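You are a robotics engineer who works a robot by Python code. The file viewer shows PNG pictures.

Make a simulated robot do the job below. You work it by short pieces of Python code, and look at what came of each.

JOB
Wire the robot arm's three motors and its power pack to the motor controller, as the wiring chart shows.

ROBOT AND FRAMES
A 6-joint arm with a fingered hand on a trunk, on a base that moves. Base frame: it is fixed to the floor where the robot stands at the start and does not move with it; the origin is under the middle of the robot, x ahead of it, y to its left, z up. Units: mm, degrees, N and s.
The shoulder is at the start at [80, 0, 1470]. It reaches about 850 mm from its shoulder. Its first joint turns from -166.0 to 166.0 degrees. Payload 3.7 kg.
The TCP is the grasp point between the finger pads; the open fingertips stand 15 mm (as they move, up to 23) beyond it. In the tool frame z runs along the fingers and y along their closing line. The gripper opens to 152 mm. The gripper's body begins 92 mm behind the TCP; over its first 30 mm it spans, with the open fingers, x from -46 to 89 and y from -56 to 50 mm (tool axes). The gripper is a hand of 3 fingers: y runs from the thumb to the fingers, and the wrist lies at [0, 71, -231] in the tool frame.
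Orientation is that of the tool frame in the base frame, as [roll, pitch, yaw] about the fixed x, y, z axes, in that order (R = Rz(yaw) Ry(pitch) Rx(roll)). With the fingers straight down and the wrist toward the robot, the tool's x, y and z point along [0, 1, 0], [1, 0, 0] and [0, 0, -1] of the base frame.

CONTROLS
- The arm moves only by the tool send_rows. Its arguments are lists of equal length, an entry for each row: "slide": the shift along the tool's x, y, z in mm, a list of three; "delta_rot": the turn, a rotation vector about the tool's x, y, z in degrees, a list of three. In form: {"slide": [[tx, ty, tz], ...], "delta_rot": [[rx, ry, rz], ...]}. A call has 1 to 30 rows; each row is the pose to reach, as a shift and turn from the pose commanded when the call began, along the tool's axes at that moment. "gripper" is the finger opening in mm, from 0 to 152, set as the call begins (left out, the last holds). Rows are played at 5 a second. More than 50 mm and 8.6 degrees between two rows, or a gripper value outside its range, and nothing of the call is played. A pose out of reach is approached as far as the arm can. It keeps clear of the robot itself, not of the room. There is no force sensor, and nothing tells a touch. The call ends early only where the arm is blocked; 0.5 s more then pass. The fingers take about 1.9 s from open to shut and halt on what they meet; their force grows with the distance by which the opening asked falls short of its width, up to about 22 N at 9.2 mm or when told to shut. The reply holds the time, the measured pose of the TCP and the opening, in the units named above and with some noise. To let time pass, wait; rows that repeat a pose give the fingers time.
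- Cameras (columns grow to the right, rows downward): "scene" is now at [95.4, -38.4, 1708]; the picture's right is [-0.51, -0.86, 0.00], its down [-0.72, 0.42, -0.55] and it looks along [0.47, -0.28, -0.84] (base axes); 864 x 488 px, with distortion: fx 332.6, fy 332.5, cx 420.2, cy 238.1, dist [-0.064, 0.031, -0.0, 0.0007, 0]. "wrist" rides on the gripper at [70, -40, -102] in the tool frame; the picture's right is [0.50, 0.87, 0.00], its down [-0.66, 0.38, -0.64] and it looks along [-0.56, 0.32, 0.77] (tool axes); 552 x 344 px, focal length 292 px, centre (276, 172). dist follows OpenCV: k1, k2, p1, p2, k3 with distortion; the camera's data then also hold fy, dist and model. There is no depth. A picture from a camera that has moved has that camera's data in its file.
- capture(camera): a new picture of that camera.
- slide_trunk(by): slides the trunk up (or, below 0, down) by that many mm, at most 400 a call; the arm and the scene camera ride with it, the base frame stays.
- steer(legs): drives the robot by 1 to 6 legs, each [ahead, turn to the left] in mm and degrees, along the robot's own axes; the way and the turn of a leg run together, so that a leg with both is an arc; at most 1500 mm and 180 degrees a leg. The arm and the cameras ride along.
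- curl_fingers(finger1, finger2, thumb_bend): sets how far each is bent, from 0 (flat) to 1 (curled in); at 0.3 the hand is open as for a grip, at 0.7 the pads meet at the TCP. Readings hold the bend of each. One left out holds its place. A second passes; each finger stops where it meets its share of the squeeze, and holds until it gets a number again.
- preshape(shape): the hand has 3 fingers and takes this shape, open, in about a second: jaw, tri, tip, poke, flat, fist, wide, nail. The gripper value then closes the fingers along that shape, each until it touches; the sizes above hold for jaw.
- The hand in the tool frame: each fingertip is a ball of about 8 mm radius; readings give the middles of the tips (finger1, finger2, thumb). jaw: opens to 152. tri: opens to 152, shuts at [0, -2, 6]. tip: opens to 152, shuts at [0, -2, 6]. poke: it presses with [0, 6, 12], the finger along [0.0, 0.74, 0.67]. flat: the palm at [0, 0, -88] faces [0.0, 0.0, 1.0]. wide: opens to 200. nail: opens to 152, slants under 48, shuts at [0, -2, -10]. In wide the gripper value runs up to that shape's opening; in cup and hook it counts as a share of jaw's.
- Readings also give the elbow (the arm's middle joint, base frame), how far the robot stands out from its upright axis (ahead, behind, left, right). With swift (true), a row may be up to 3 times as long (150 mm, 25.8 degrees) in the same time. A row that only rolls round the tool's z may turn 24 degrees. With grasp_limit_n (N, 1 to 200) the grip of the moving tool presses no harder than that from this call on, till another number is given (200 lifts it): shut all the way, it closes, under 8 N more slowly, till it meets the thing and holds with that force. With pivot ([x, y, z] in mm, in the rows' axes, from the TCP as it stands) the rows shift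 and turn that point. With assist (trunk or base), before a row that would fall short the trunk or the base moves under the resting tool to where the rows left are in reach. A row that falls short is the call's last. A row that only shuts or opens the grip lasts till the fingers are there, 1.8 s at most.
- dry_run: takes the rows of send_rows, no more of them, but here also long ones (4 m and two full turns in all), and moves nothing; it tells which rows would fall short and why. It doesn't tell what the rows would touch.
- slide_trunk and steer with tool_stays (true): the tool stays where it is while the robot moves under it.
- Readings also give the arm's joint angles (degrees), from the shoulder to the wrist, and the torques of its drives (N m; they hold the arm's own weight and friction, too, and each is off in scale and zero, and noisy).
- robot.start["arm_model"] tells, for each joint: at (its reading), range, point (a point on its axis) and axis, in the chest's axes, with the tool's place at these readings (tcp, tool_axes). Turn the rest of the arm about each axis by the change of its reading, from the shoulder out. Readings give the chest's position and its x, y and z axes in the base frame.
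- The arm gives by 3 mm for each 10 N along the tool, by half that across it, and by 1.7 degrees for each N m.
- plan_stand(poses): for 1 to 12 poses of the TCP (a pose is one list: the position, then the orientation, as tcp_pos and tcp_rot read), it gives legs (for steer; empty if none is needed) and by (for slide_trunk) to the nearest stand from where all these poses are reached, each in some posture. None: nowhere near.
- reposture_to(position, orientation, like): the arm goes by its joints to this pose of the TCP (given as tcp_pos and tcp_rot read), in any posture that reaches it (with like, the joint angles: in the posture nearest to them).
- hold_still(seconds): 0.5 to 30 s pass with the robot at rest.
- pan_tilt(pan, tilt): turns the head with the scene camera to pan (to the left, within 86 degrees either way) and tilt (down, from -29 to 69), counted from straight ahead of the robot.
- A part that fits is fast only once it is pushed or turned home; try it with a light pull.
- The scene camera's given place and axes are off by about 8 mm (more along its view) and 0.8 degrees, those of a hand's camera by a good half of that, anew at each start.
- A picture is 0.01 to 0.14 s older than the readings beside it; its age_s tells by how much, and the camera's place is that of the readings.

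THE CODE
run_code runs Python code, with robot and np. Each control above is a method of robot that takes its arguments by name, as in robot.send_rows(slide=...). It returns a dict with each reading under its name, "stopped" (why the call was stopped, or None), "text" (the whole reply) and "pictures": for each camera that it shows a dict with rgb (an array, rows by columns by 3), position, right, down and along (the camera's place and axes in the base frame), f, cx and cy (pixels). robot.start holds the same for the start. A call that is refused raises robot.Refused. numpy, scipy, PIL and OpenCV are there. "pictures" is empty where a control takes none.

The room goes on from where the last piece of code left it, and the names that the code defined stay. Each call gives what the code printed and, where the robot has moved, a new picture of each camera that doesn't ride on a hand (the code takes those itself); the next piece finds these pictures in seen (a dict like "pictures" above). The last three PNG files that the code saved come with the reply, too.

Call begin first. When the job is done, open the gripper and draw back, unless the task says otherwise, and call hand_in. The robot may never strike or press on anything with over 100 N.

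Request:
begin()

```text
The code runs in /workdir/runs/start0.
time_s: 0.0
tcp_pos: [329.6, -12.9, 798.7]
tcp_rot: [-179.9, 0.0, 89.9]
finger_gap: 152.0
shape: jaw
bend: [0.3, 0.3, 0.3]
fingertips: [[72.8, 42.1, 5.8], [-73.4, 42.4, 6.3], [0.5, -84.5, 6.1]]
joint angles: [2.3, 7.5, 0.0, 66.2, -1.6, -113.6, -2.4]
joint torques: [0.22, 9.96, 0.01, 2.73, 0.0, -0.58, -0.02]
elbow: [159.8, -3.8, 1134.4]
trunk travel left (down, up): [-830.0, 10.0]
robot x, y, heading: [0.1, 1.8, 0.1]
stands out: [452.0, 268.0, 304.0, 304.0]
chest position: [0.2, 0.4, 1469.4]
chest axes: [[1.0, 0.0, 0.0], [0.0, 1.0, 0.0], [0.0, 0.0, 1.0]]
head pan, tilt: [-30.4, 56.9]
at 0 s; pictures: scene
```

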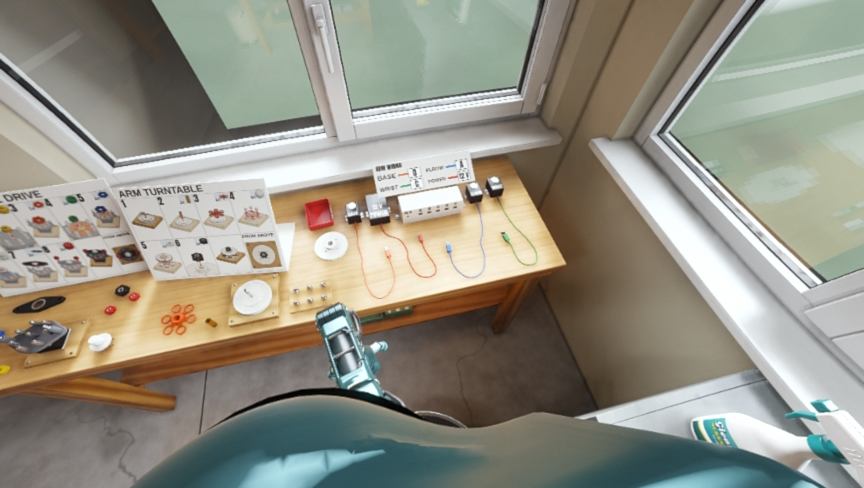

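```python
from PIL import Image
import cv2, json
s=robot.start
for k,v in s.items():
    if k not in('pictures','text'): print(k,v)
for c,p in s['pictures'].items():
    print(c,{k:v for k,v in p.items() if k!='rgb'})
im=s['pictures']['scene']['rgb']
Image.fromarray(im[130:330,300:580]).resize((1400,1000),Image.LANCZOS).save('a.png')
r=robot.capture(camera='wrist')
p=r['pictures']['wrist']
print({k:v for k,v in p.items() if k!='rgb'})
Image.fromarray(p['rgb']).resize((1104,688),Image.LANCZOS).save('b.png')
```

```text
stopped None
time_s 0.0
tcp_pos [329.6, -12.9, 798.7]
tcp_rot [-179.9, 0.0, 89.9]
finger_gap 152.0
shape jaw
bend [0.3, 0.3, 0.3]
fingertips [[72.8, 42.1, 5.8], [-73.4, 42.4, 6.3], [0.5, -84.5, 6.1]]
joint angles [2.3, 7.5, 0.0, 66.2, -1.6, -113.6, -2.4]
joint torques [0.22, 9.96, 0.01, 2.73, 0.0, -0.58, -0.02]
elbow [159.8, -3.8, 1134.4]
trunk travel left (down, up) [-830.0, 10.0]
robot x, y, heading [0.1, 1.8, 0.1]
stands out [452.0, 268.0, 304.0, 304.0]
chest position [0.2, 0.4, 1469.4]
chest axes [[1.0, 0.0, 0.0], [0.0, 1.0, 0.0], [0.0, 0.0, 1.0]]
head pan, tilt [-30.4, 56.9]
arm_model {'at': [2.34, 7.46, 0.0, 66.22, -1.63, -113.64, -2.42], 'range': [[-164.0, 164.0], [-66.0, 124.0], [0.0, 0.0], [2.0, 147.0], [-164.0, 164.0], [-115.0, 55.0], [-172.0, 172.0]], 'point': [[80.0, 0.0, 98.3], [80.0, 0.0, 0.1], [93.3, -0.5, -101.5], [159.0, -3.2, -333.8], [229.5, -6.1, -391.0], [400.1, -13.1, -441.0], [355.1, -13.0, -494.6]], 'axis': [[0.0, 0.0, -1.0], [-0.0408, -0.9992, 0.0], [0.0, 0.0, 0.0], [-0.0408, -0.9992, 0.0], [0.9589, -0.0391, -0.2809], [-0.0328, -0.9991, 0.0273], [-0.6426, 0.0002, -0.7662]], 'slides': [False, False, False, False, False, False, False], 'tcp': [329.5, -13.1, -671.5], 'tool_axes': [[0.0005, 1.0, -0.0001], [1.0, -0.0005, 0.0002], [0.0002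, -0.0001, -1.0]]}
scene {'position': array([  95.4,  -38.4, 1708. ]), 'right': array([-0.5062, -0.8624,  0.    ]), 'down': array([-0.7228,  0.4242, -0.5456]), 'along': array([ 0.4705, -0.2762, -0.838 ]), 'f': 332.6, 'cx': 420.2, 'cy': 238.1, 'fy': 332.5, 'dist': array([-0.064 ,  0.031 , -0.    ,  0.0007,  0.    ]), 'model': 'radial', 'age_s': 0.043}
wrist {'position': array([289.7,  57.6, 900.2]), 'right': array([0.8666, 0.4991, 0.0017]), 'down': array([ 0.3807, -0.6633,  0.6443]), 'along': array([ 0.3227, -0.5577, -0.7648]), 'f': 292.1, 'cx': 276.0, 'cy': 172.0, 'age_s': 0.022}
{'position': array([289.7,  57.6, 900.2]), 'right': array([0.8666, 0.4991, 0.0017]), 'down': array([ 0.3807, -0.6633,  0.6443]), 'along': array([ 0.3227, -0.5577, -0.7648]), 'f': 292.1, 'cx': 276.0, 'cy': 172.0, 'age_s': 0.022}
at 0 s; pictures: a.png, b.png
```

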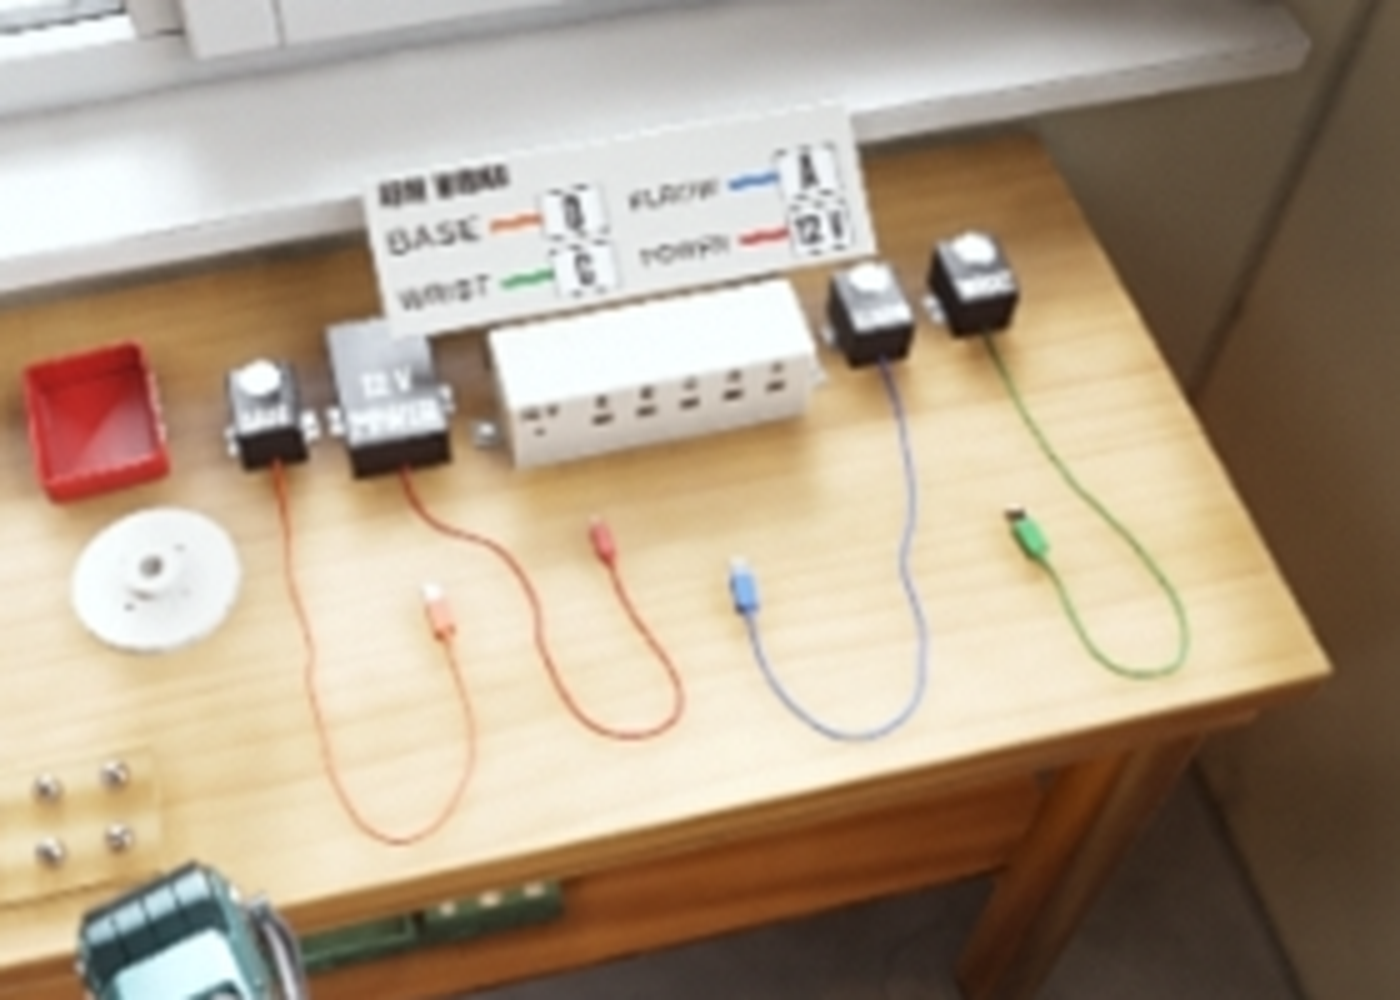

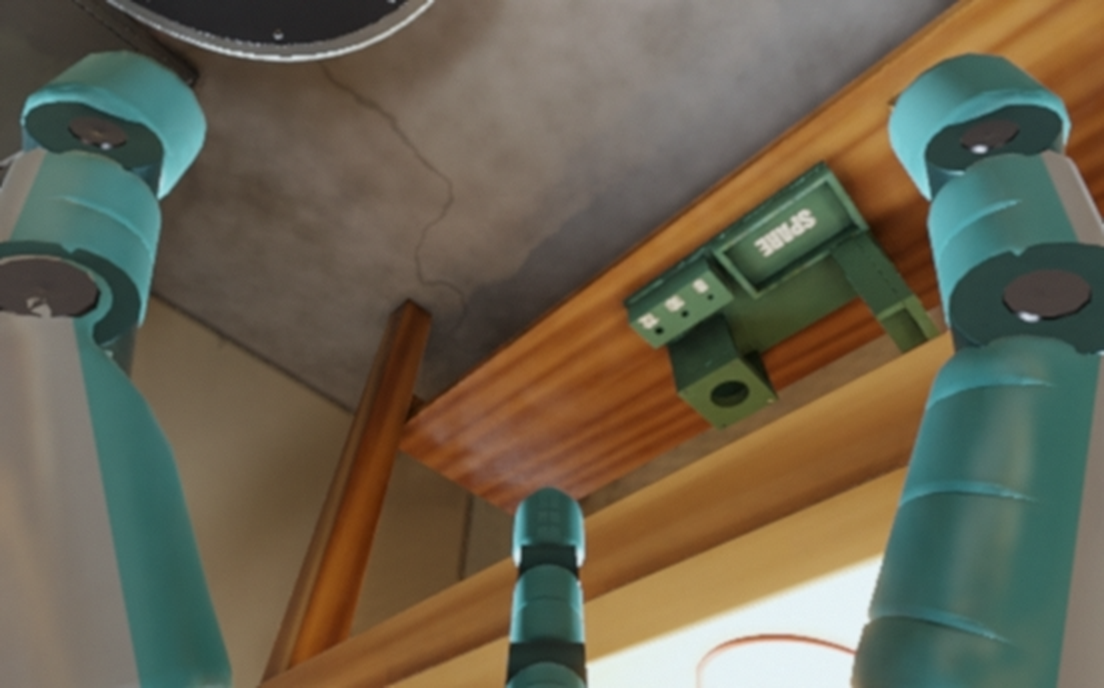

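```python
helper = r'''
import numpy as np, cv2
from PIL import Image, ImageDraw
from scipy.spatial.transform import Rotation as Rot
np.set_printoptions(precision=2,suppress=True,linewidth=160)
def Rm(rpy): return Rot.from_euler('xyz',rpy,degrees=True).as_matrix()
def rpy(R): return Rot.from_matrix(R).as_euler('xyz',degrees=True)
def camR(p):
    M=np.array([p['right'],p['down'],p['along']],float).T
    u,s,vt=np.linalg.svd(M); return u@vt
def Kof(p): return np.array([[p['f'],0,p['cx']],[0,p.get('fy',p['f']),p['cy']],[0,0,1.]])
def ray(p,u,v):
    d=np.array(p.get('dist',np.zeros(5)),float)
    n=cv2.undistortPoints(np.array([[[u,v]]],float),Kof(p),d)[0,0]
    w=camR(p)@np.array([n[0],n[1],1.]); return np.array(p['position'],float),w/np.linalg.norm(w)
def onz(p,u,v,z):
    o,d=ray(p,u,v); return o+d*(z-o[2])/d[2]
def onplane(p,u,v,p0,n):
    o,d=ray(p,u,v); return o+d*np.dot(np.array(p0)-o,n)/np.dot(d,n)
def proj(p,X):
    X=np.atleast_2d(np.array(X,float)); c=(X-p['position'])@camR(p)
    d=np.array(p.get('dist',np.zeros(5)),float)
    uv,_=cv2.projectPoints(c,np.zeros(3),np.zeros(3),Kof(p),d); return uv[:,0]
def tri(obs):
    A=np.zeros((3,3));b=np.zeros(3)
    for p,u,v in obs:
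        o,d=ray(p,u,v); M=np.eye(3)-np.outer(d,d); A+=M;b+=M@o
    X=np.linalg.solve(A,b)
    return X,[ (proj(p,X)[0]-[u,v]).round(1).tolist() for p,u,v in obs]
def crop(p,box,sc,name,marks=None,grid=True,rot=0):
    im=p['rgb'] if isinstance(p,dict) else p
    x0,y0,x1,y1=[int(t) for t in box]
    I=Image.fromarray(im).crop((x0,y0,x1,y1)).resize((int((x1-x0)*sc),int((y1-y0)*sc)),Image.BICUBIC)
    D=ImageDraw.Draw(I)
    if grid:
        st=10 if sc>=5 else (20 if sc>=2.5 else 50)
        for x in range((x0//st+1)*st,x1,st):
            X=(x-x0+.5)*sc; D.line([X,0,X,8],fill=(255,0,255)); D.text((X+2,8),str(x),fill=(255,0,255))
        for y in range((y0//st+1)*st,y1,st):
            Y=(y-y0+.5)*sc; D.line([0,Y,8,Y],fill=(255,0,255)); D.text((10,Y-5),str(y),fill=(255,0,255))
    if marks is not None:
        for m in marks:
            X=(m[0]-x0+.5)*sc;Y=(m[1]-y0+.5)*sc
            D.line([X-5,Y,X+5,Y],fill=(255,0,255));D.line([X,Y-5,X,Y+5],fill=(255,0,255))
    if rot: I=I.rotate(rot,expand=True)
    if name: I.save(name)
    return I
'''
open('helper.py','w').write(helper); exec(helper)
S0=robot.start['pictures']['scene']; W0=p
for z in (750,800,850,900):
    print(z,[onz(S0,u,v,z) for u,v in [(566,263),(300,323),(10,388),(506,157)]])
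# orange loop bottom, bench corner
print(tri([(S0,380,298),(W0,392,318)]))
```

```text
750 [array([ 304.01, -720.64,  750.  ]), array([554.27, 107.46, 750.  ]), array([777.43, 843.25, 750.  ]), array([ 798.41, -860.97,  750.  ])]
800 [array([ 293.12, -685.03,  800.  ]), array([530.32,  99.84, 800.  ]), array([741.83, 797.24, 800.  ]), array([ 761.72, -818.03,  800.  ])]
850 [array([ 282.24, -649.42,  850.  ]), array([506.37,  92.23, 850.  ]), array([706.24, 751.22, 850.  ]), array([ 725.03, -775.1 ,  850.  ])]
900 [array([ 271.35, -613.81,  900.  ]), array([482.42,  84.62, 900.  ]), array([670.64, 705.21, 900.  ]), array([ 688.34, -732.17,  900.  ])]
(array([ 498.72, -124.46,  786.22]), [[-3.5, -1.1], [-13.3, -1.3]])
at 0 s; pictures: none, as the robot has not moved
```

```python
ims=[];LOOK=[]
for pan,tilt in [(-80,60),(50,60),(-30,69),(-30,45)]:
    r=robot.pan_tilt(pan=pan,tilt=tilt)
    q=r['pictures'].get('scene') or robot.capture(camera='scene')['pictures']['scene']
    LOOK.append(q); ims.append(q['rgb'])
Image.fromarray(np.vstack([np.hstack(ims[:2]),np.hstack(ims[2:])])).save('a.png')
print(r['text'])
```

```text
time_s: 7.3
tcp_pos: [329.6, -12.9, 798.7]
tcp_rot: [-179.9, 0.0, 89.9]
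finger_gap: 152.0
shape: jaw
bend: [0.3, 0.3, 0.3]
fingertips: [[72.8, 42.1, 5.8], [-73.4, 42.4, 6.3], [0.5, -84.5, 6.1]]
joint angles: [2.3, 7.5, 0.0, 66.2, -1.6, -113.6, -2.4]
joint torques: [0.41, 9.84, -0.09, 2.71, -0.01, -0.58, 0.01]
elbow: [159.8, -3.8, 1134.4]
trunk travel left (down, up): [-830.0, 10.0]
robot x, y, heading: [0.1, 1.8, 0.1]
stands out: [452.0, 268.0, 304.0, 304.0]
chest position: [0.2, 0.4, 1469.4]
chest axes: [[1.0, 0.0, 0.0], [0.0, 1.0, 0.0], [0.0, 0.0, 1.0]]
head pan, tilt: [-30.0, 45.0]
at 7 s; pictures: scene, a.png
```

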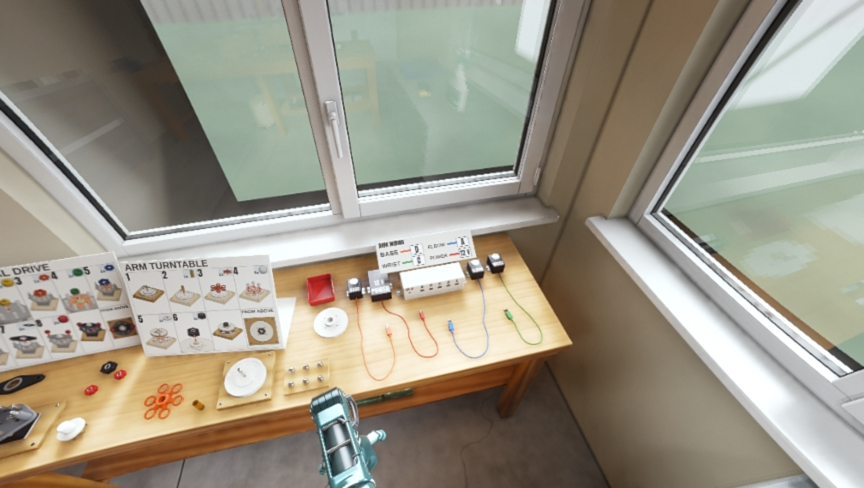

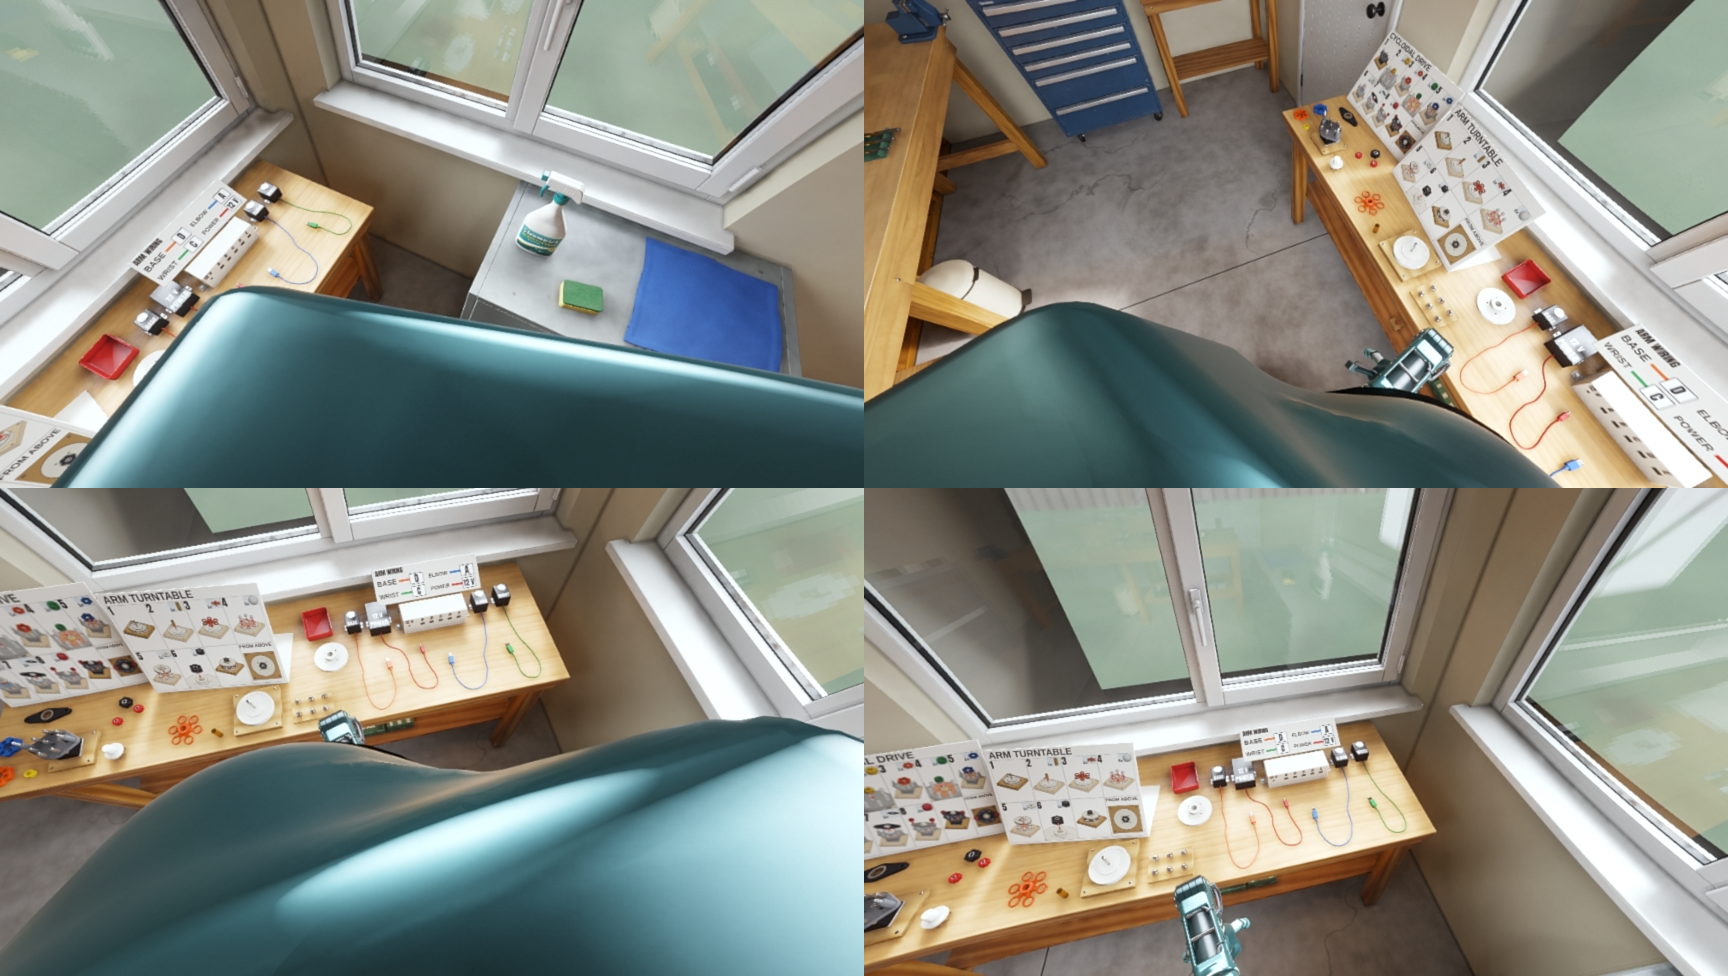

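```python
th=np.radians(-16.8); U=np.array([np.cos(th),np.sin(th),0]);V=np.array([-np.sin(th),np.cos(th),0])
def uv(X): return np.array([X@U,X@V,X[2]])
def a2s(x,y): return 300+x/5-.4,130+y/5-.4
for n,(x,y) in dict(orange=(440,615),red=(602,540),blue=(743,590),green=(1030,535),cl=(518,468),cr=(803,415),corner=(1330,668),mo=(278,465),mr=(405,470),mb=(885,360),mg=(988,335)).items():
    X=onz(S0,*a2s(x,y),790); print(n,X,uv(X))
for z in (800,900):
    for q in [(470,290),(520,183),(790,268)]:
        X=onz(LOOK[0],*q,z); print('cab',X,uv(X))
for sh in ['tip','nail','tri','jaw']:
    r=robot.preshape(shape=sh)
    for g in (60,40,30,20,10,0):
        r=robot.send_rows(slide=[[0,0,0]],delta_rot=[[0,0,0]],gripper=g)
        print(sh,g,r['finger_gap'],r['bend'],r['fingertips'],list(r['pictures']))
```

```text
orange [ 615.86 -222.74  790.  ] [653.96 -35.23 790.  ]
red [ 612.84 -341.37  790.  ] [ 685.35 -149.67  790.  ]
blue [ 533.34 -400.48  790.  ] [ 626.33 -229.24  790.  ]
green [ 472.62 -588.11  790.  ] [ 622.44 -426.4   790.  ]
cl [ 692.06 -321.74  790.  ] [ 755.52 -107.98  790.  ]
cr [ 631.65 -514.13  790.  ] [ 753.29 -309.62  790.  ]
corner [ 295.42 -690.52  790.  ] [ 482.4  -575.66  790.  ]
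mo [ 777.25 -181.86  790.  ] [796.64  50.55 790.  ]
mr [ 729.5  -254.76  790.  ] [772.   -33.04 790.  ]
mb [ 642.91 -592.3   790.  ] [ 786.67 -381.19  790.  ]
mg [ 624.32 -670.26  790.  ] [ 791.4  -461.21  790.  ]
cab [ -38.81 -438.82  800.  ] [  89.68 -431.31  800.  ]
cab [-172.43 -863.66  800.  ] [  84.55 -876.64  800.  ]
cab [-1002.01  -675.99   800.  ] [-763.86 -936.75  800.  ]
cab [ -29.82 -398.11  900.  ] [  86.52 -389.74  900.  ]
cab [-148.66 -775.96  900.  ] [  81.97 -785.81  900.  ]
cab [-886.47 -609.04  900.  ] [-672.6  -839.26  900.  ]
tip 60 58.3 [0.56, 0.56, 0.54] [[30.9, 18.7, 6.1], [-30.6, 18.0, 6.1], [-1.1, -38.4, 6.1]] []
tip 40 38.5 [0.61, 0.61, 0.6] [[22.9, 13.0, 5.8], [-22.5, 13.1, 5.8], [-0.6, -27.4, 6.4]] []
tip 30 30.5 [0.63, 0.63, 0.62] [[19.8, 11.1, 6.3], [-19.2, 11.3, 5.6], [-0.1, -22.4, 6.0]] []
tip 20 19.2 [0.66, 0.66, 0.65] [[14.0, 8.4, 5.4], [-14.0, 7.8, 4.7], [0.1, -17.8, 6.4]] []
tip 10 10.0 [0.7, 0.7, 0.67] [[8.9, 4.4, 4.5], [-8.8, 5.6, 5.5], [-0.6, -11.3, 4.9]] []
tip 0 0.0 [0.7, 0.7, 0.7] [[5.8, 2.4, 6.4], [-6.1, 2.7, 5.9], [-0.4, -7.2, 6.4]] []
nail 60 58.0 [0.57, 0.57, 0.47] [[32.1, 19.1, -2.4], [-32.0, 19.6, -1.3], [-0.3, -37.9, -1.2]] []
nail 40 40.2 [0.65, 0.65, 0.51] [[23.7, 14.3, -9.7], [-23.7, 14.3, -9.4], [-0.5, -29.4, -9.9]] []
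nail 30 28.9 [0.69, 0.69, 0.54] [[18.6, 10.2, -10.0], [-19.2, 11.4, -10.1], [0.6, -23.5, -10.5]] []
nail 20 19.4 [0.71, 0.71, 0.57] [[14.7, 9.0, -10.6], [-15.3, 8.4, -9.7], [-0.3, -18.1, -9.2]] []
nail 10 9.1 [0.75, 0.75, 0.93] [[8.1, 5.0, -12.5], [-9.4, 4.9, -11.9], [0.7, -10.6, -11.6]] []
nail 0 0.0 [0.75, 0.75, 0.88] [[7.3, 3.9, -9.8], [-7.5, 3.7, -9.7], [0.2, -6.5, -9.2]] []
tri 60 59.5 [0.55, 0.55, 0.54] [[31.8, 19.4, 6.2], [-31.8, 19.1, 6.5], [-0.3, -37.8, 6.8]] []
tri 40 36.2 [0.62, 0.62, 0.6] [[21.0, 11.5, 5.3], [-21.6, 11.8, 4.8], [-0.2, -26.1, 5.8]] []
tri 30 28.4 [0.63, 0.63, 0.62] [[19.4, 11.1, 6.3], [-18.4, 11.3, 5.5], [0.1, -23.4, 5.7]] []
tri 20 19.0 [0.66, 0.66, 0.65] [[15.0, 9.0, 6.0], [-14.5, 7.7, 6.4], [0.2, -18.4, 5.3]] []
tri 10 8.6 [0.7, 0.7, 0.68] [[8.2, 5.2, 4.9], [-7.9, 5.8, 5.1], [0.0, -10.2, 5.8]] []
tri 0 0.0 [0.71, 0.7, 0.7] [[6.3, 4.3, 6.3], [-6.6, 3.2, 6.1], [0.3, -6.2, 5.3]] []
jaw 60 60.9 [0.55, 0.55, 0.54] [[31.9, 18.8, 5.9], [-32.7, 19.7, 6.2], [-0.2, -37.6, 6.0]] []
jaw 40 37.9 [0.62, 0.63, 0.6] [[20.3, 11.5, 4.7], [-19.9, 11.7, 5.2], [0.0, -26.3, 5.2]] []
jaw 30 29.0 [0.65, 0.65, 0.62] [[17.1, 9.9, 4.8], [-17.4, 10.1, 4.7], [0.1, -21.0, 5.6]] []
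jaw 20 19.0 [0.66, 0.66, 0.65] [[14.8, 7.8, 6.2], [-15.4, 9.1, 6.0], [-0.3, -17.7, 6.1]] []
jaw 10 10.7 [0.7, 0.7, 0.67] [[7.9, 5.2, 3.5], [-8.2, 4.4, 3.8], [-0.3, -10.1, 4.9]] []
jaw 0 0.1 [0.71, 0.71, 0.7] [[5.8, 3.5, 6.3], [-5.6, 2.4, 5.5], [-0.6, -6.6, 6.1]] []
at 42 s; pictures: scene
```

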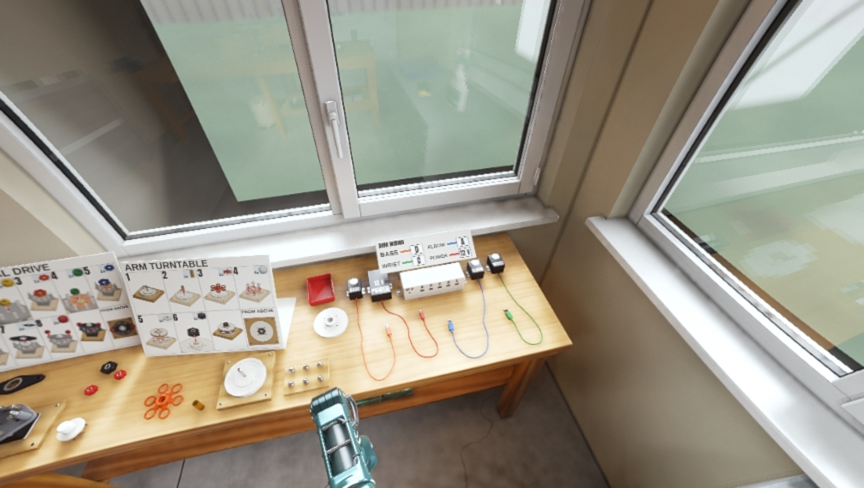

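```python
helper2=r'''
from scipy.optimize import least_squares
AM=robot.start['arm_model']
JI=[0,1,3,4,5,6]
def fk(q):
    R=np.eye(3);t=np.zeros(3)
    pts=[]
    for i in JI:
        a=np.array(AM['axis'][i]);a/=np.linalg.norm(a);p=np.array(AM['point'][i])
        pts.append(R@p+t)
        Ri=Rot.from_rotvec(a*np.radians(q[i]-AM['at'][i])).as_matrix()
        t=R@(p-Ri@p)+t;R=R@Ri
    return R@np.array(AM['tcp'])+t, R@np.array(AM['tool_axes']).T, pts
def ik(pos,R,chest,head,q0):
    Rc=Rm([0,0,head]); p=Rc.T@(np.array(pos)-chest); Rt=Rc.T@R
    lo=np.array([AM['range'][i][0] for i in JI]);hi=np.array([AM['range'][i][1] for i in JI])
    def full(x):
        q=np.zeros(7);q[JI]=x;return q
    def f(x):
        pp,RR,_=fk(full(x)); return np.r_[pp-p,200*Rot.from_matrix(RR@Rt.T).as_rotvec()]
    s=least_squares(f,np.clip(np.array(q0,float)[JI],lo+.1,hi-.1),bounds=(lo,hi),max_nfev=60)
    return full(s.x),np.linalg.norm(s.fun)
Z=np.array([0,0,1.])
def Rtool(yaw=0,tilt=0,roll=0):
    # plug axis a = U turned by yaw; tool x=-a, y=left, z down; tilt>0 leans the hand back from the plug's tip
    Ry=Rm([0,0,yaw]); a=Ry@U; l=Ry@V
    R=np.array([-a,l,-Z]).T
    return Rot.from_rotvec(a*np.radians(roll)).as_matrix()@Rot.from_rotvec(-l*np.radians(tilt)).as_matrix()@R
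def P(u,v,z): return U*u+V*v+Z*z
'''
exec(helper2)
print(Rtool(0,20))
for (bu,bv,hd,cz) in [(150,-80,-17,1250),(150,-80,-17,1150),(150,-80,-17,1350),(180,-120,-30,1250)]:
    ch=P(bu,bv,cz); print('stand',bu,bv,hd,cz)
    for (u,v,z) in [(654,-35,800),(622,-426,800),(730,-120,820),(730,-270,820),(650,-200,950)]:
        best=[]
        for q0 in ([0,40,0,60,0,-90,90],[0,40,0,60,0,-90,-90],[0,40,0,60,40,-70,90],[0,40,0,60,-40,-70,-90]):
            q,e=ik(P(u,v,z),Rtool(0,0),ch,hd,q0); best.append((round(e,1),q))
        best.sort(key=lambda t:t[0]); print((u,v,z),best[0])
```

```text
[[-0.9   0.29  0.33]
 [ 0.27  0.96 -0.1 ]
 [-0.34  0.   -0.94]]
stand 150 -80 -17 1250
(654, -35, 800) (np.float64(7.9), array([ -15.32,   26.12,    0.  ,   86.24,  -43.8 , -115.  ,  -94.21]))
(622, -426, 800) (np.float64(0.0), array([  34.87,   33.72,    0.  ,   73.7 ,  -32.01,  -82.94, -128.11]))
(730, -120, 820) (np.float64(0.0), array([  -3.73,   38.68,    0.  ,   68.76,  -41.75, -105.51,  -98.82]))
(730, -270, 820) (np.float64(0.0), array([  13.21,   41.39,    0.  ,   63.49,  -38.77,  -93.03, -109.71]))
(650, -200, 950) (np.float64(34.3), array([   5.11,   32.94,    0.  ,  106.2 ,  -50.43, -115.  , -130.92]))
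stand 150 -80 -17 1150
(654, -35, 800) (np.float64(56.9), array([ -16.18,   27.5 ,    0.  ,  100.66,  -51.36, -115.  , -108.97]))
(622, -426, 800) (np.float64(0.0), array([  34.87,   39.54,    0.  ,   85.45,  -32.08,  -97.87, -137.41]))
(730, -120, 820) (np.float64(11.3), array([  -3.82,   44.33,    0.  ,   78.84,  -46.34, -115.  , -111.39]))
(730, -270, 820) (np.float64(0.0), array([  13.21,   46.87,    0.  ,   74.96,  -40.6 , -106.11, -120.66]))
(650, -200, 950) (np.float64(68.0), array([   0.76,   42.27,    0.  ,  109.56,  -64.2 , -115.  , -144.92]))
stand 150 -80 -17 1350
(654, -35, 800) (np.float64(0.0), array([ -15.48,   25.13,    0.  ,   66.98,  -39.24, -101.4 ,  -79.53]))
(622, -426, 800) (np.float64(0.0), array([  34.87,   34.25,    0.  ,   50.89,  -35.7 ,  -64.35, -115.22]))
(730, -120, 820) (np.float64(0.0), array([ -3.73,  39.27,   0.  ,  45.79, -39.93, -88.48, -84.12]))
(730, -270, 820) (np.float64(0.0), array([ 13.21,  43.78,   0.  ,  36.81, -40.53, -74.21, -94.18]))
(650, -200, 950) (np.float64(0.0), array([   6.48,   27.11,    0.  ,   97.15,  -43.4 , -111.69, -117.94]))
stand 180 -120 -30 1250
(654, -35, 800) (np.float64(31.2), array([ -36.17,   22.75,    0.  ,   89.15,  -43.16, -115.  ,  -88.62]))
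(622, -426, 800) (np.float64(0.0), array([  17.62,   24.13,    0.  ,   90.61,  -33.51,  -91.23, -128.73]))
(730, -120, 820) (np.float64(0.0), array([ -23.86,   34.76,    0.  ,   76.2 ,  -43.2 , -112.65,  -96.08]))
(730, -270, 820) (np.float64(0.0), array([  -5.82,   33.97,    0.  ,   77.67,  -40.65, -101.88, -109.62]))
(650, -200, 950) (np.float64(58.7), array([ -17.24,   25.43,    0.  ,  116.43,  -56.5 , -115.  , -129.22]))
at 42 s; pictures: none, as the robot has not moved
```

```python
helper3=r'''
ST={'r':None,'cp':None,'cR':None}
def upd(r,sync=False):
    ST['r']=r
    if sync or ST['cp'] is None:
        ST['cp']=np.array(r['tcp_pos'],float); ST['cR']=Rm(r['tcp_rot'])
    return r
def meas(r=None):
    r=r or ST['r']; return np.array(r['tcp_pos'],float),Rm(r['tcp_rot'])
def rows_to(pos,R,step=30,astep=6):
    p0,R0=ST['cp'],ST['cR']
    d=R0.T@(np.array(pos,float)-p0); rv=np.degrees(Rot.from_matrix(R0.T@R).as_rotvec())
    n=int(max(1,np.ceil(np.linalg.norm(d)/step-1e-6),np.ceil(np.linalg.norm(rv)/astep-1e-6)))
    n=min(n,30)
    return [(d*(i+1)/n).tolist() for i in range(n)],[(rv*(i+1)/n).tolist() for i in range(n)]
def brief(r=None):
    r=r or ST['r']; p,R=meas(r)
    print('t',r['time_s'],'uvz',uv(p),'err',uv(p-ST['cp']),'rerr',np.degrees(Rot.from_matrix(R@ST['cR'].T).as_rotvec()),'gap',r['finger_gap'],'q',r['joint angles'],'stop',r['stopped'])
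def go(pos=None,R=None,step=30,astep=6,quiet=False,hold=0,**kw):
    pos=ST['cp'] if pos is None else np.array(pos,float); R=ST['cR'] if R is None else R
    s,d=rows_to(pos,R,step,astep)
    for i in range(hold):
        if len(s)<30: s.append(s[-1]);d.append(d[-1])
    r=robot.send_rows(slide=s,delta_rot=d,**kw)
    ST['cp']=pos.copy();ST['cR']=R.copy();ST['r']=r
    if r['stopped']:
        print('STOPPED',r['stopped'],r['text'][:400]); upd(r,True)
    if not quiet: brief(r)
    return r
def dry(pos,R,**kw):
    s,d=rows_to(pos,R,**kw); r=robot.dry_run(slide=s,delta_rot=d); print(r['text']); return r
def cap(c='wrist'):
    r=robot.capture(camera=c); q=r['pictures'][c]
    if 'tcp_pos' in r:
        q['tcp']=np.array(r['tcp_pos']);q['R']=Rm(r['tcp_rot']);q['tips']=r.get('fingertips')
    return q
def show(q,name,sc=2,marks=None,rot=0):
    h,w=q['rgb'].shape[:2]; return crop(q,(0,0,w,h),sc,name,marks,rot=rot)
'''
exec(helper3)
upd(robot.hold_still(seconds=0.5),True)
Rf=Rot.from_rotvec([0,-np.radians(35),0]).as_matrix()@ST['cR']
print(Rf)
dry([420,-15,980],Rf)
```

```text
[[ 0.    0.82  0.57]
 [ 1.   -0.    0.  ]
 [ 0.    0.57 -0.82]]
would fall short: row 1, 2, 3, 4, 5, 6, 7 (row 1: joint 5 at its end (1 is at the shoulder); short by 15.0 mm and 2.0 degrees; no clear posture reaches the last pose from here; it does with the base -200.0 mm ahead and 0.0 to the left; it does with the tool turned by [9.0, -11.0, 6.0] degrees about the base axes; with assist the robot looks for a place from which the rows are in reach)
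fingertips at the last pose, as now bent (base frame): [[425.0, -9.0, 976.0], [425.0, -21.0, 976.0], [418.0, -15.0, 971.0]]
at 43 s; pictures: scene
```

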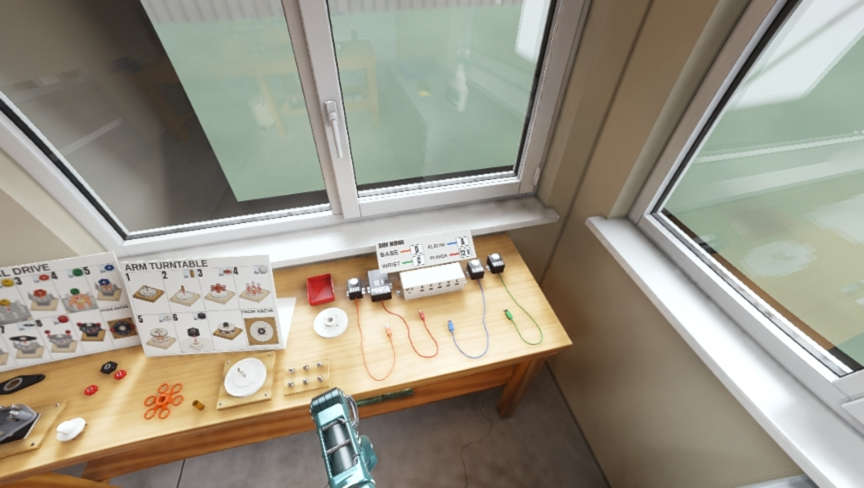

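```python
ch=np.array(ST['r']['chest position']);q=ST['r']['joint angles']
R0=ST['cR']
def tl(a,R=R0): return Rot.from_rotvec([0,-np.radians(a),0]).as_matrix()@R
for pos,R in [([400,-15,830],tl(25)),([450,-15,880],tl(38)),([500,-30,950],tl(50)),([520,-60,950],Rtool(-40,35)),([520,-60,950],Rtool(0,30)),([560,-100,950],Rtool(0,20))]:
    q,e=ik(pos,R,ch,0,q); print(pos,q,e)
dry([400,-15,840],tl(28))
```

```text
[400, -15, 830] [  3.09  -0.87   0.    85.62  -0.76 -99.84  -3.04] 1.8323065734934684e-11
[450, -15, 880] [  3.12  -2.31   0.    95.22  -0.05 -95.01  -3.05] 4.699886150712719e-13
[500, -30, 950] [  6.02  -1.22   0.   104.29   1.09 -93.23  -5.79] 9.718193096112652e-13
[520, -60, 950] [ -11.68   24.42    0.     65.17  -45.8  -115.    -19.27] 3.707139851652732
[520, -60, 950] [ -6.61   9.06   0.    91.1  -47.92 -91.29 -60.55] 4.336276502813373e-13
[560, -100, 950] [  1.35  22.08   0.    75.61 -43.59 -90.9  -70.65] 8.125569031869264e-13
every row is in reach
fingertips at the last pose, as now bent (base frame): [[405.0, -9.0, 836.0], [405.0, -21.0, 836.0], [397.0, -15.0, 831.0]]
at 43 s; pictures: scene
```

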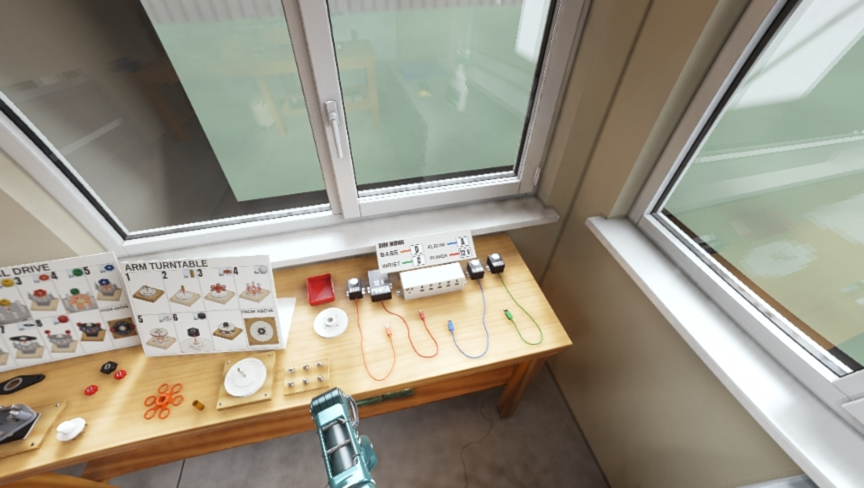

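```python
go([400,-15,840],tl(28))
go([480,-30,950],tl(50))
go([520,-60,980],Rtool(0,30),gripper=152)
W1=cap(); show(W1,'a.png')
print(ST['r']['text'])
```

```text
t 44.2 uvz [386.07 100.37 840.3 ] err [-1.2  -0.88  0.3 ] rerr [ 0.15 -0.4   0.09] gap 0.1 q [3.3, -3.6, 0.0, 90.1, -0.5, -98.4, -3.3] stop None
t 45.7 uvz [465.8  110.65 949.8 ] err [-2.39  0.64 -0.2 ] rerr [-0.18  0.    0.06] gap 0.1 q [6.3, -5.0, 0.0, 108.4, 1.1, -93.5, -6.2] stop None
t 48.9 uvz [514.97  92.07 980.1 ] err [-0.18 -0.79  0.1 ] rerr [0.11 0.07 0.05] gap 151.9 q [-6.6, 9.6, 0.0, 97.0, -48.1, -95.5, -65.4] stop None
time_s: 48.9
tcp_pos: [519.6, -60.7, 980.1]
tcp_rot: [179.9, 29.9, 163.2]
finger_gap: 151.9
shape: jaw
bend: [0.3, 0.3, 0.3]
fingertips: [[72.9, 41.4, 5.3], [-73.4, 42.0, 5.6], [0.1, -85.4, 5.8]]
joint angles: [-6.6, 9.6, 0.0, 97.0, -48.1, -95.5, -65.4]
joint torques: [0.33, 11.91, -0.01, 3.5, -0.44, 0.39, 0.13]
elbow: [170.7, 11.8, 1138.9]
joints allow a turn about the tool's z of: [40.0, -90.0]
trunk travel left (down, up): [-830.0, 10.0]
robot x, y, heading: [0.1, 1.8, 0.1]
stands out: [608.0, 268.0, 304.0, 304.0]
chest position: [0.1, 0.4, 1469.4]
chest axes: [[1.0, 0.0, 0.0001], [0.0, 1.0, 0.0], [-0.0001, 0.0, 1.0]]
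head pan, tilt: [-30.0, 45.0]
at 49 s; pictures: scene, a.png
```

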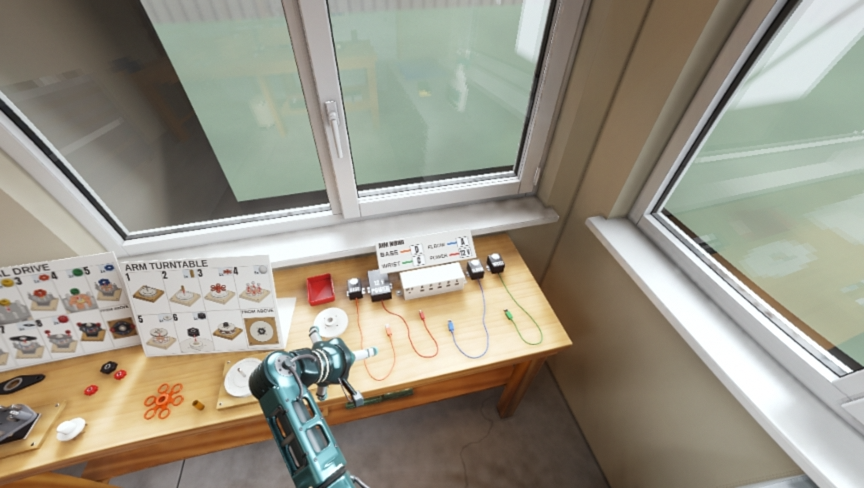

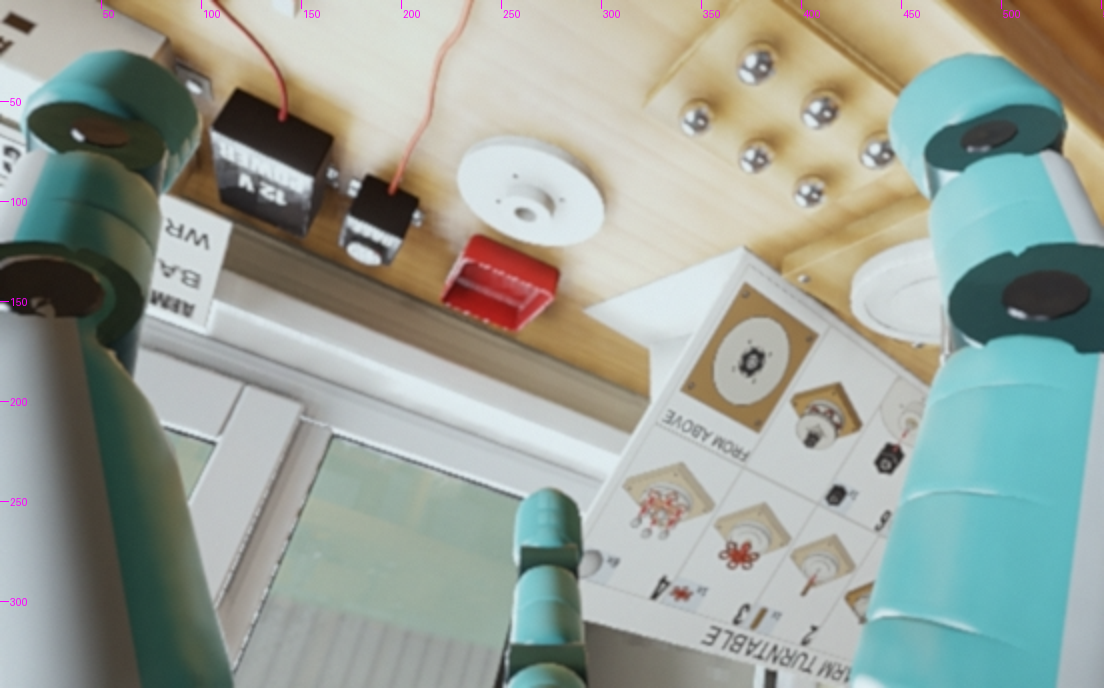

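```python
r=robot.steer(legs=[[0,-40],[150,0],[0,20]]); upd(r,True); print(r['text'])
go(P(620,-200,950),Rtool(0,25))
r=robot.slide_trunk(by=-130,tool_stays=True); upd(r,True); print(r['text'])
robot.pan_tilt(pan=-10,tilt=50)
W2=cap(); show(W2,'a.png',rot=180)
```

```text
time_s: 53.8
tcp_pos: [586.2, -331.2, 979.0]
tcp_rot: [179.8, 30.0, 143.4]
finger_gap: 151.9
shape: jaw
bend: [0.3, 0.3, 0.3]
fingertips: [[72.9, 41.4, 5.3], [-73.4, 42.0, 5.6], [0.1, -85.4, 5.8]]
joint angles: [-6.5, 9.5, 0.0, 96.9, -48.0, -95.4, -65.2]
joint torques: [0.25, 13.09, -0.12, 3.44, -0.5, 0.3, 0.09]
elbow: [281.1, -149.5, 1140.2]
trunk travel left (down, up): [-830.0, 10.0]
robot x, y, heading: [118.8, -99.9, -19.8]
stands out: [608.0, 268.0, 304.0, 304.0]
chest position: [117.4, -97.7, 1468.9]
chest axes: [[0.9408, -0.3389, -0.0003], [0.3389, 0.9408, 0.0], [0.0003, -0.0001, 1.0]]
head pan, tilt: [-30.0, 45.0]
t 55.0 uvz [ 619.52 -198.51  952.1 ] err [-0.48  1.49  2.1 ] rerr [-0.17  0.05  0.02] gap 151.9 q [8.9, 1.8, 0.0, 102.5, -35.7, -74.6, -92.4] stop None
time_s: 57.4
tcp_pos: [536.3, -369.3, 953.1]
tcp_rot: [-179.8, 25.0, 163.1]
finger_gap: 151.9
shape: jaw
bend: [0.3, 0.3, 0.3]
fingertips: [[72.9, 41.4, 5.3], [-73.4, 42.0, 5.6], [0.1, -85.4, 5.8]]
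joint angles: [8.8, 9.5, 0.0, 122.7, -34.7, -97.6, -108.2]
joint torques: [0.53, 11.02, -0.17, 3.27, -0.21, 0.68, 0.12]
elbow: [273.8, -167.8, 1013.5]
trunk travel left (down, up): [-700.0, 140.0]
robot x, y, heading: [118.8, -100.0, -19.8]
stands out: [567.0, 268.0, 304.0, 304.0]
chest position: [117.5, -97.7, 1342.6]
chest axes: [[0.9409, -0.3388, 0.0], [0.3388, 0.9409, 0.0], [0.0, -0.0001, 1.0]]
head pan, tilt: [-30.0, 45.0]
at 59 s; pictures: scene, a.png
```

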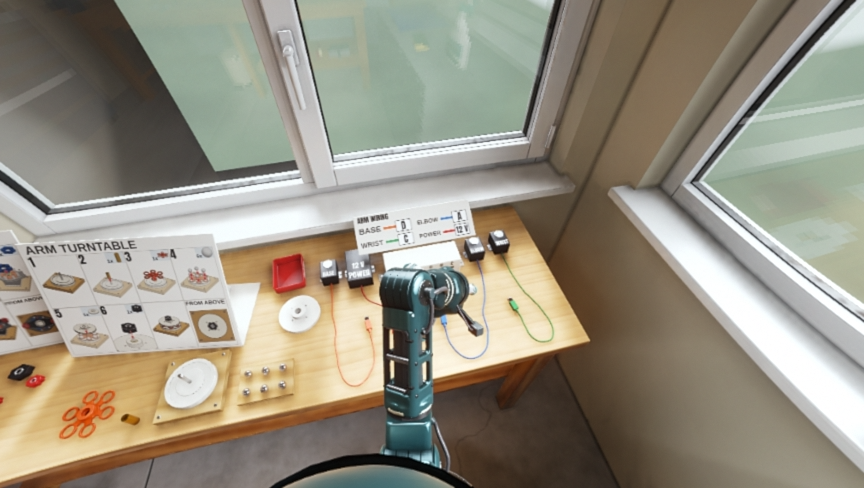

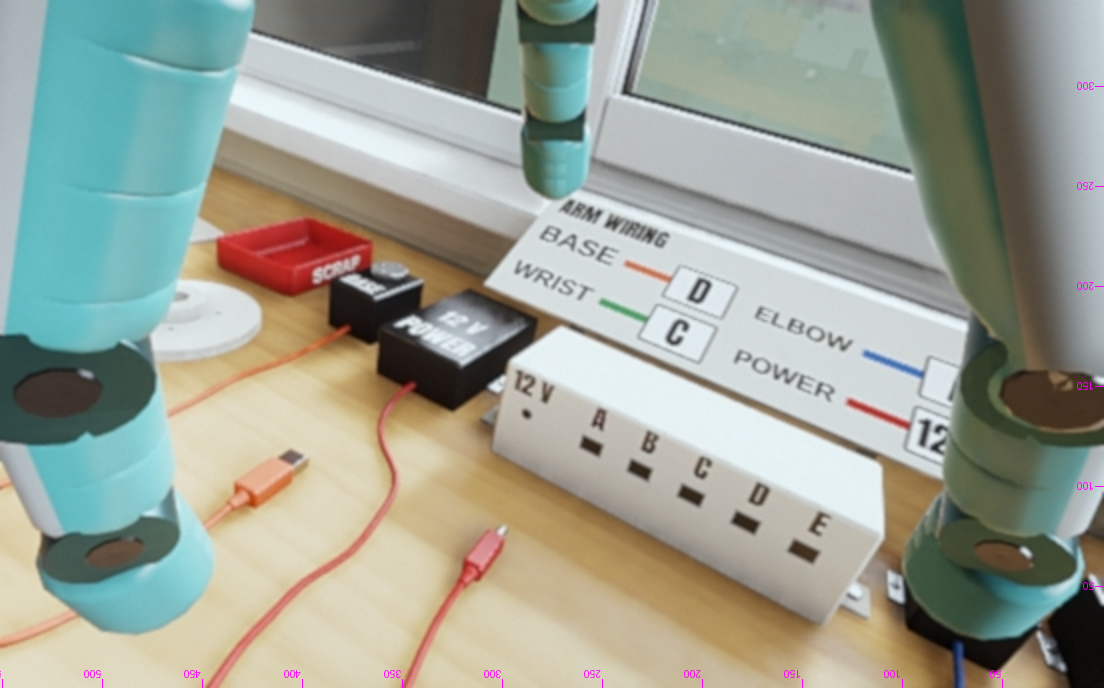

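```python
def flip(q):
    q=dict(q); h,w=q['rgb'].shape[:2]
    q['rgb']=np.ascontiguousarray(q['rgb'][::-1,::-1]); q['right']=-np.array(q['right']);q['down']=-np.array(q['down'])
    q['cx']=w-1-(q['cx']-.5); q['cy']=h-1-(q['cy']-.5); return q
def wcap():
    r=robot.capture(camera='wrist'); q=flip(r['pictures']['wrist'])
    q['tcp']=np.array(r['tcp_pos']);q['R']=Rm(r['tcp_rot']);q['tips']=r.get('fingertips'); q['cp']=ST['cp'].copy(); q['cR']=ST['cR'].copy()
    return q
robot.preshape(shape='wide')
VW=[wcap()]
for pos,R in [(P(630,-290,940),Rtool(0,20)),(P(640,-210,930),Rtool(-30,15)),(P(630,-130,930),Rtool(-45,15))]:
    go(pos,R,hold=2); VW.append(wcap())
def sheet(qs,name,cols=2,sc=1.5):
    ims=[np.array(show(q,None,sc)) for q in qs]
    while len(ims)%cols: ims.append(np.zeros_like(ims[0]))
    Image.fromarray(np.vstack([np.hstack(ims[i:i+cols]) for i in range(0,len(ims),cols)])).save(name)
sheet(VW,'a.png')
for q in VW:
    print(q['R'].T@(q['position']-q['tcp']), rpy(q['R'].T@camR(q)))
```

```text
Traceback (most recent call last):
  File "code10", line 11, in <module>
    VW=[wcap()]
        ~~~~^^
  File "code10", line 8, in wcap
    q['tcp']=np.array(r['tcp_pos']);q['R']=Rm(r['tcp_rot']);q['tips']=r.get('fingertips'); q['cp']=ST['cp'].copy(); q['cR']=ST['cR'].copy()
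                      ~^^^^^^^^^^^
KeyError: 'tcp_pos'
at 60 s; pictures: scene
```

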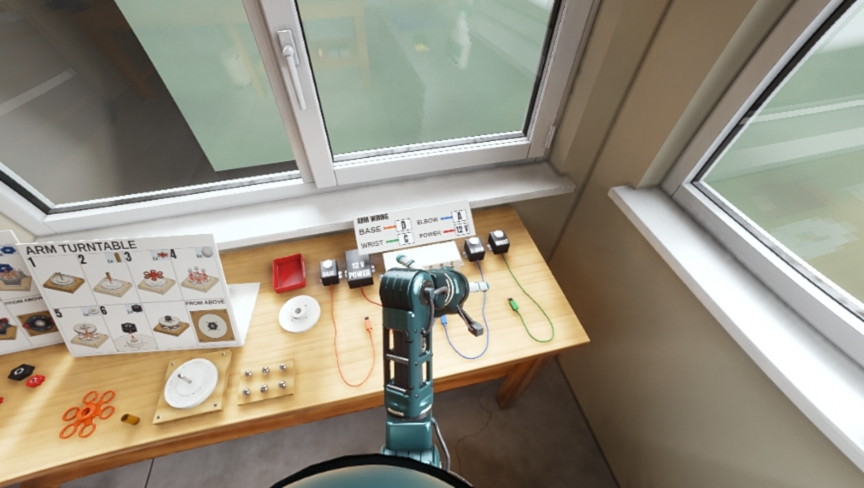

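```python
r=robot.capture(camera='wrist'); print(r.keys(), r['text'])
def wcap():
    r=robot.capture(camera='wrist'); q=flip(r['pictures']['wrist'])
    q['tcp'],q['R']=meas();q['tips']=ST['r'].get('fingertips'); q['cp']=ST['cp'].copy(); q['cR']=ST['cR'].copy()
    return q
upd(robot.hold_still(seconds=.5))
VW=[wcap()]
for pos,R in [(P(630,-290,940),Rtool(0,20)),(P(640,-210,930),Rtool(-30,15)),(P(630,-130,930),Rtool(-45,15))]:
    go(pos,R,hold=2); VW.append(wcap())
def sheet(qs,name,cols=2,sc=1.5):
    ims=[np.array(show(q,None,sc)) for q in qs]
    while len(ims)%cols: ims.append(np.zeros_like(ims[0]))
    Image.fromarray(np.vstack([np.hstack(ims[i:i+cols]) for i in range(0,len(ims),cols)])).save(name)
sheet(VW,'a.png')
for q in VW:
    print(q['R'].T@(q['position']-q['tcp']), rpy(q['R'].T@camR(q)))
```

```text
dict_keys(['stopped', 'text', 'taken', 'pictures']) taken
t 61.5 uvz [ 629.41 -289.75  938.8 ] err [-0.59  0.25 -1.2 ] rerr [ 0.03 -0.22  0.13] gap 197.9 q [22.2, 17.2, 0.0, 109.4, -27.8, -91.0, -117.6] stop None
t 63.0 uvz [ 640.03 -212.48  927.  ] err [ 0.03 -2.48 -3.  ] rerr [-0.22 -0.21  1.3 ] gap 197.9 q [5.3, 22.6, 0.0, 99.4, -47.9, -114.8, -87.9] stop None
t 63.5 uvz [ 640.04 -213.21  926.4 ] err [ 10.04 -83.21  -3.6 ] rerr [-0.18 -0.26 16.43] gap 197.9 q [5.2, 22.5, 0.0, 99.3, -47.7, -114.7, -87.8] stop None
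[  68.75  -38.98 -101.83] [  40.09    0.1  -120.14]
[  68.54  -39.7  -102.96] [  40.04   -0.06 -120.03]
[  69.34  -41.41 -101.6 ] [  40.18   -0.01 -120.08]
[  69.81  -38.38 -101.9 ] [  40.04   -0.02 -120.08]
at 63 s; pictures: scene, a.png
```

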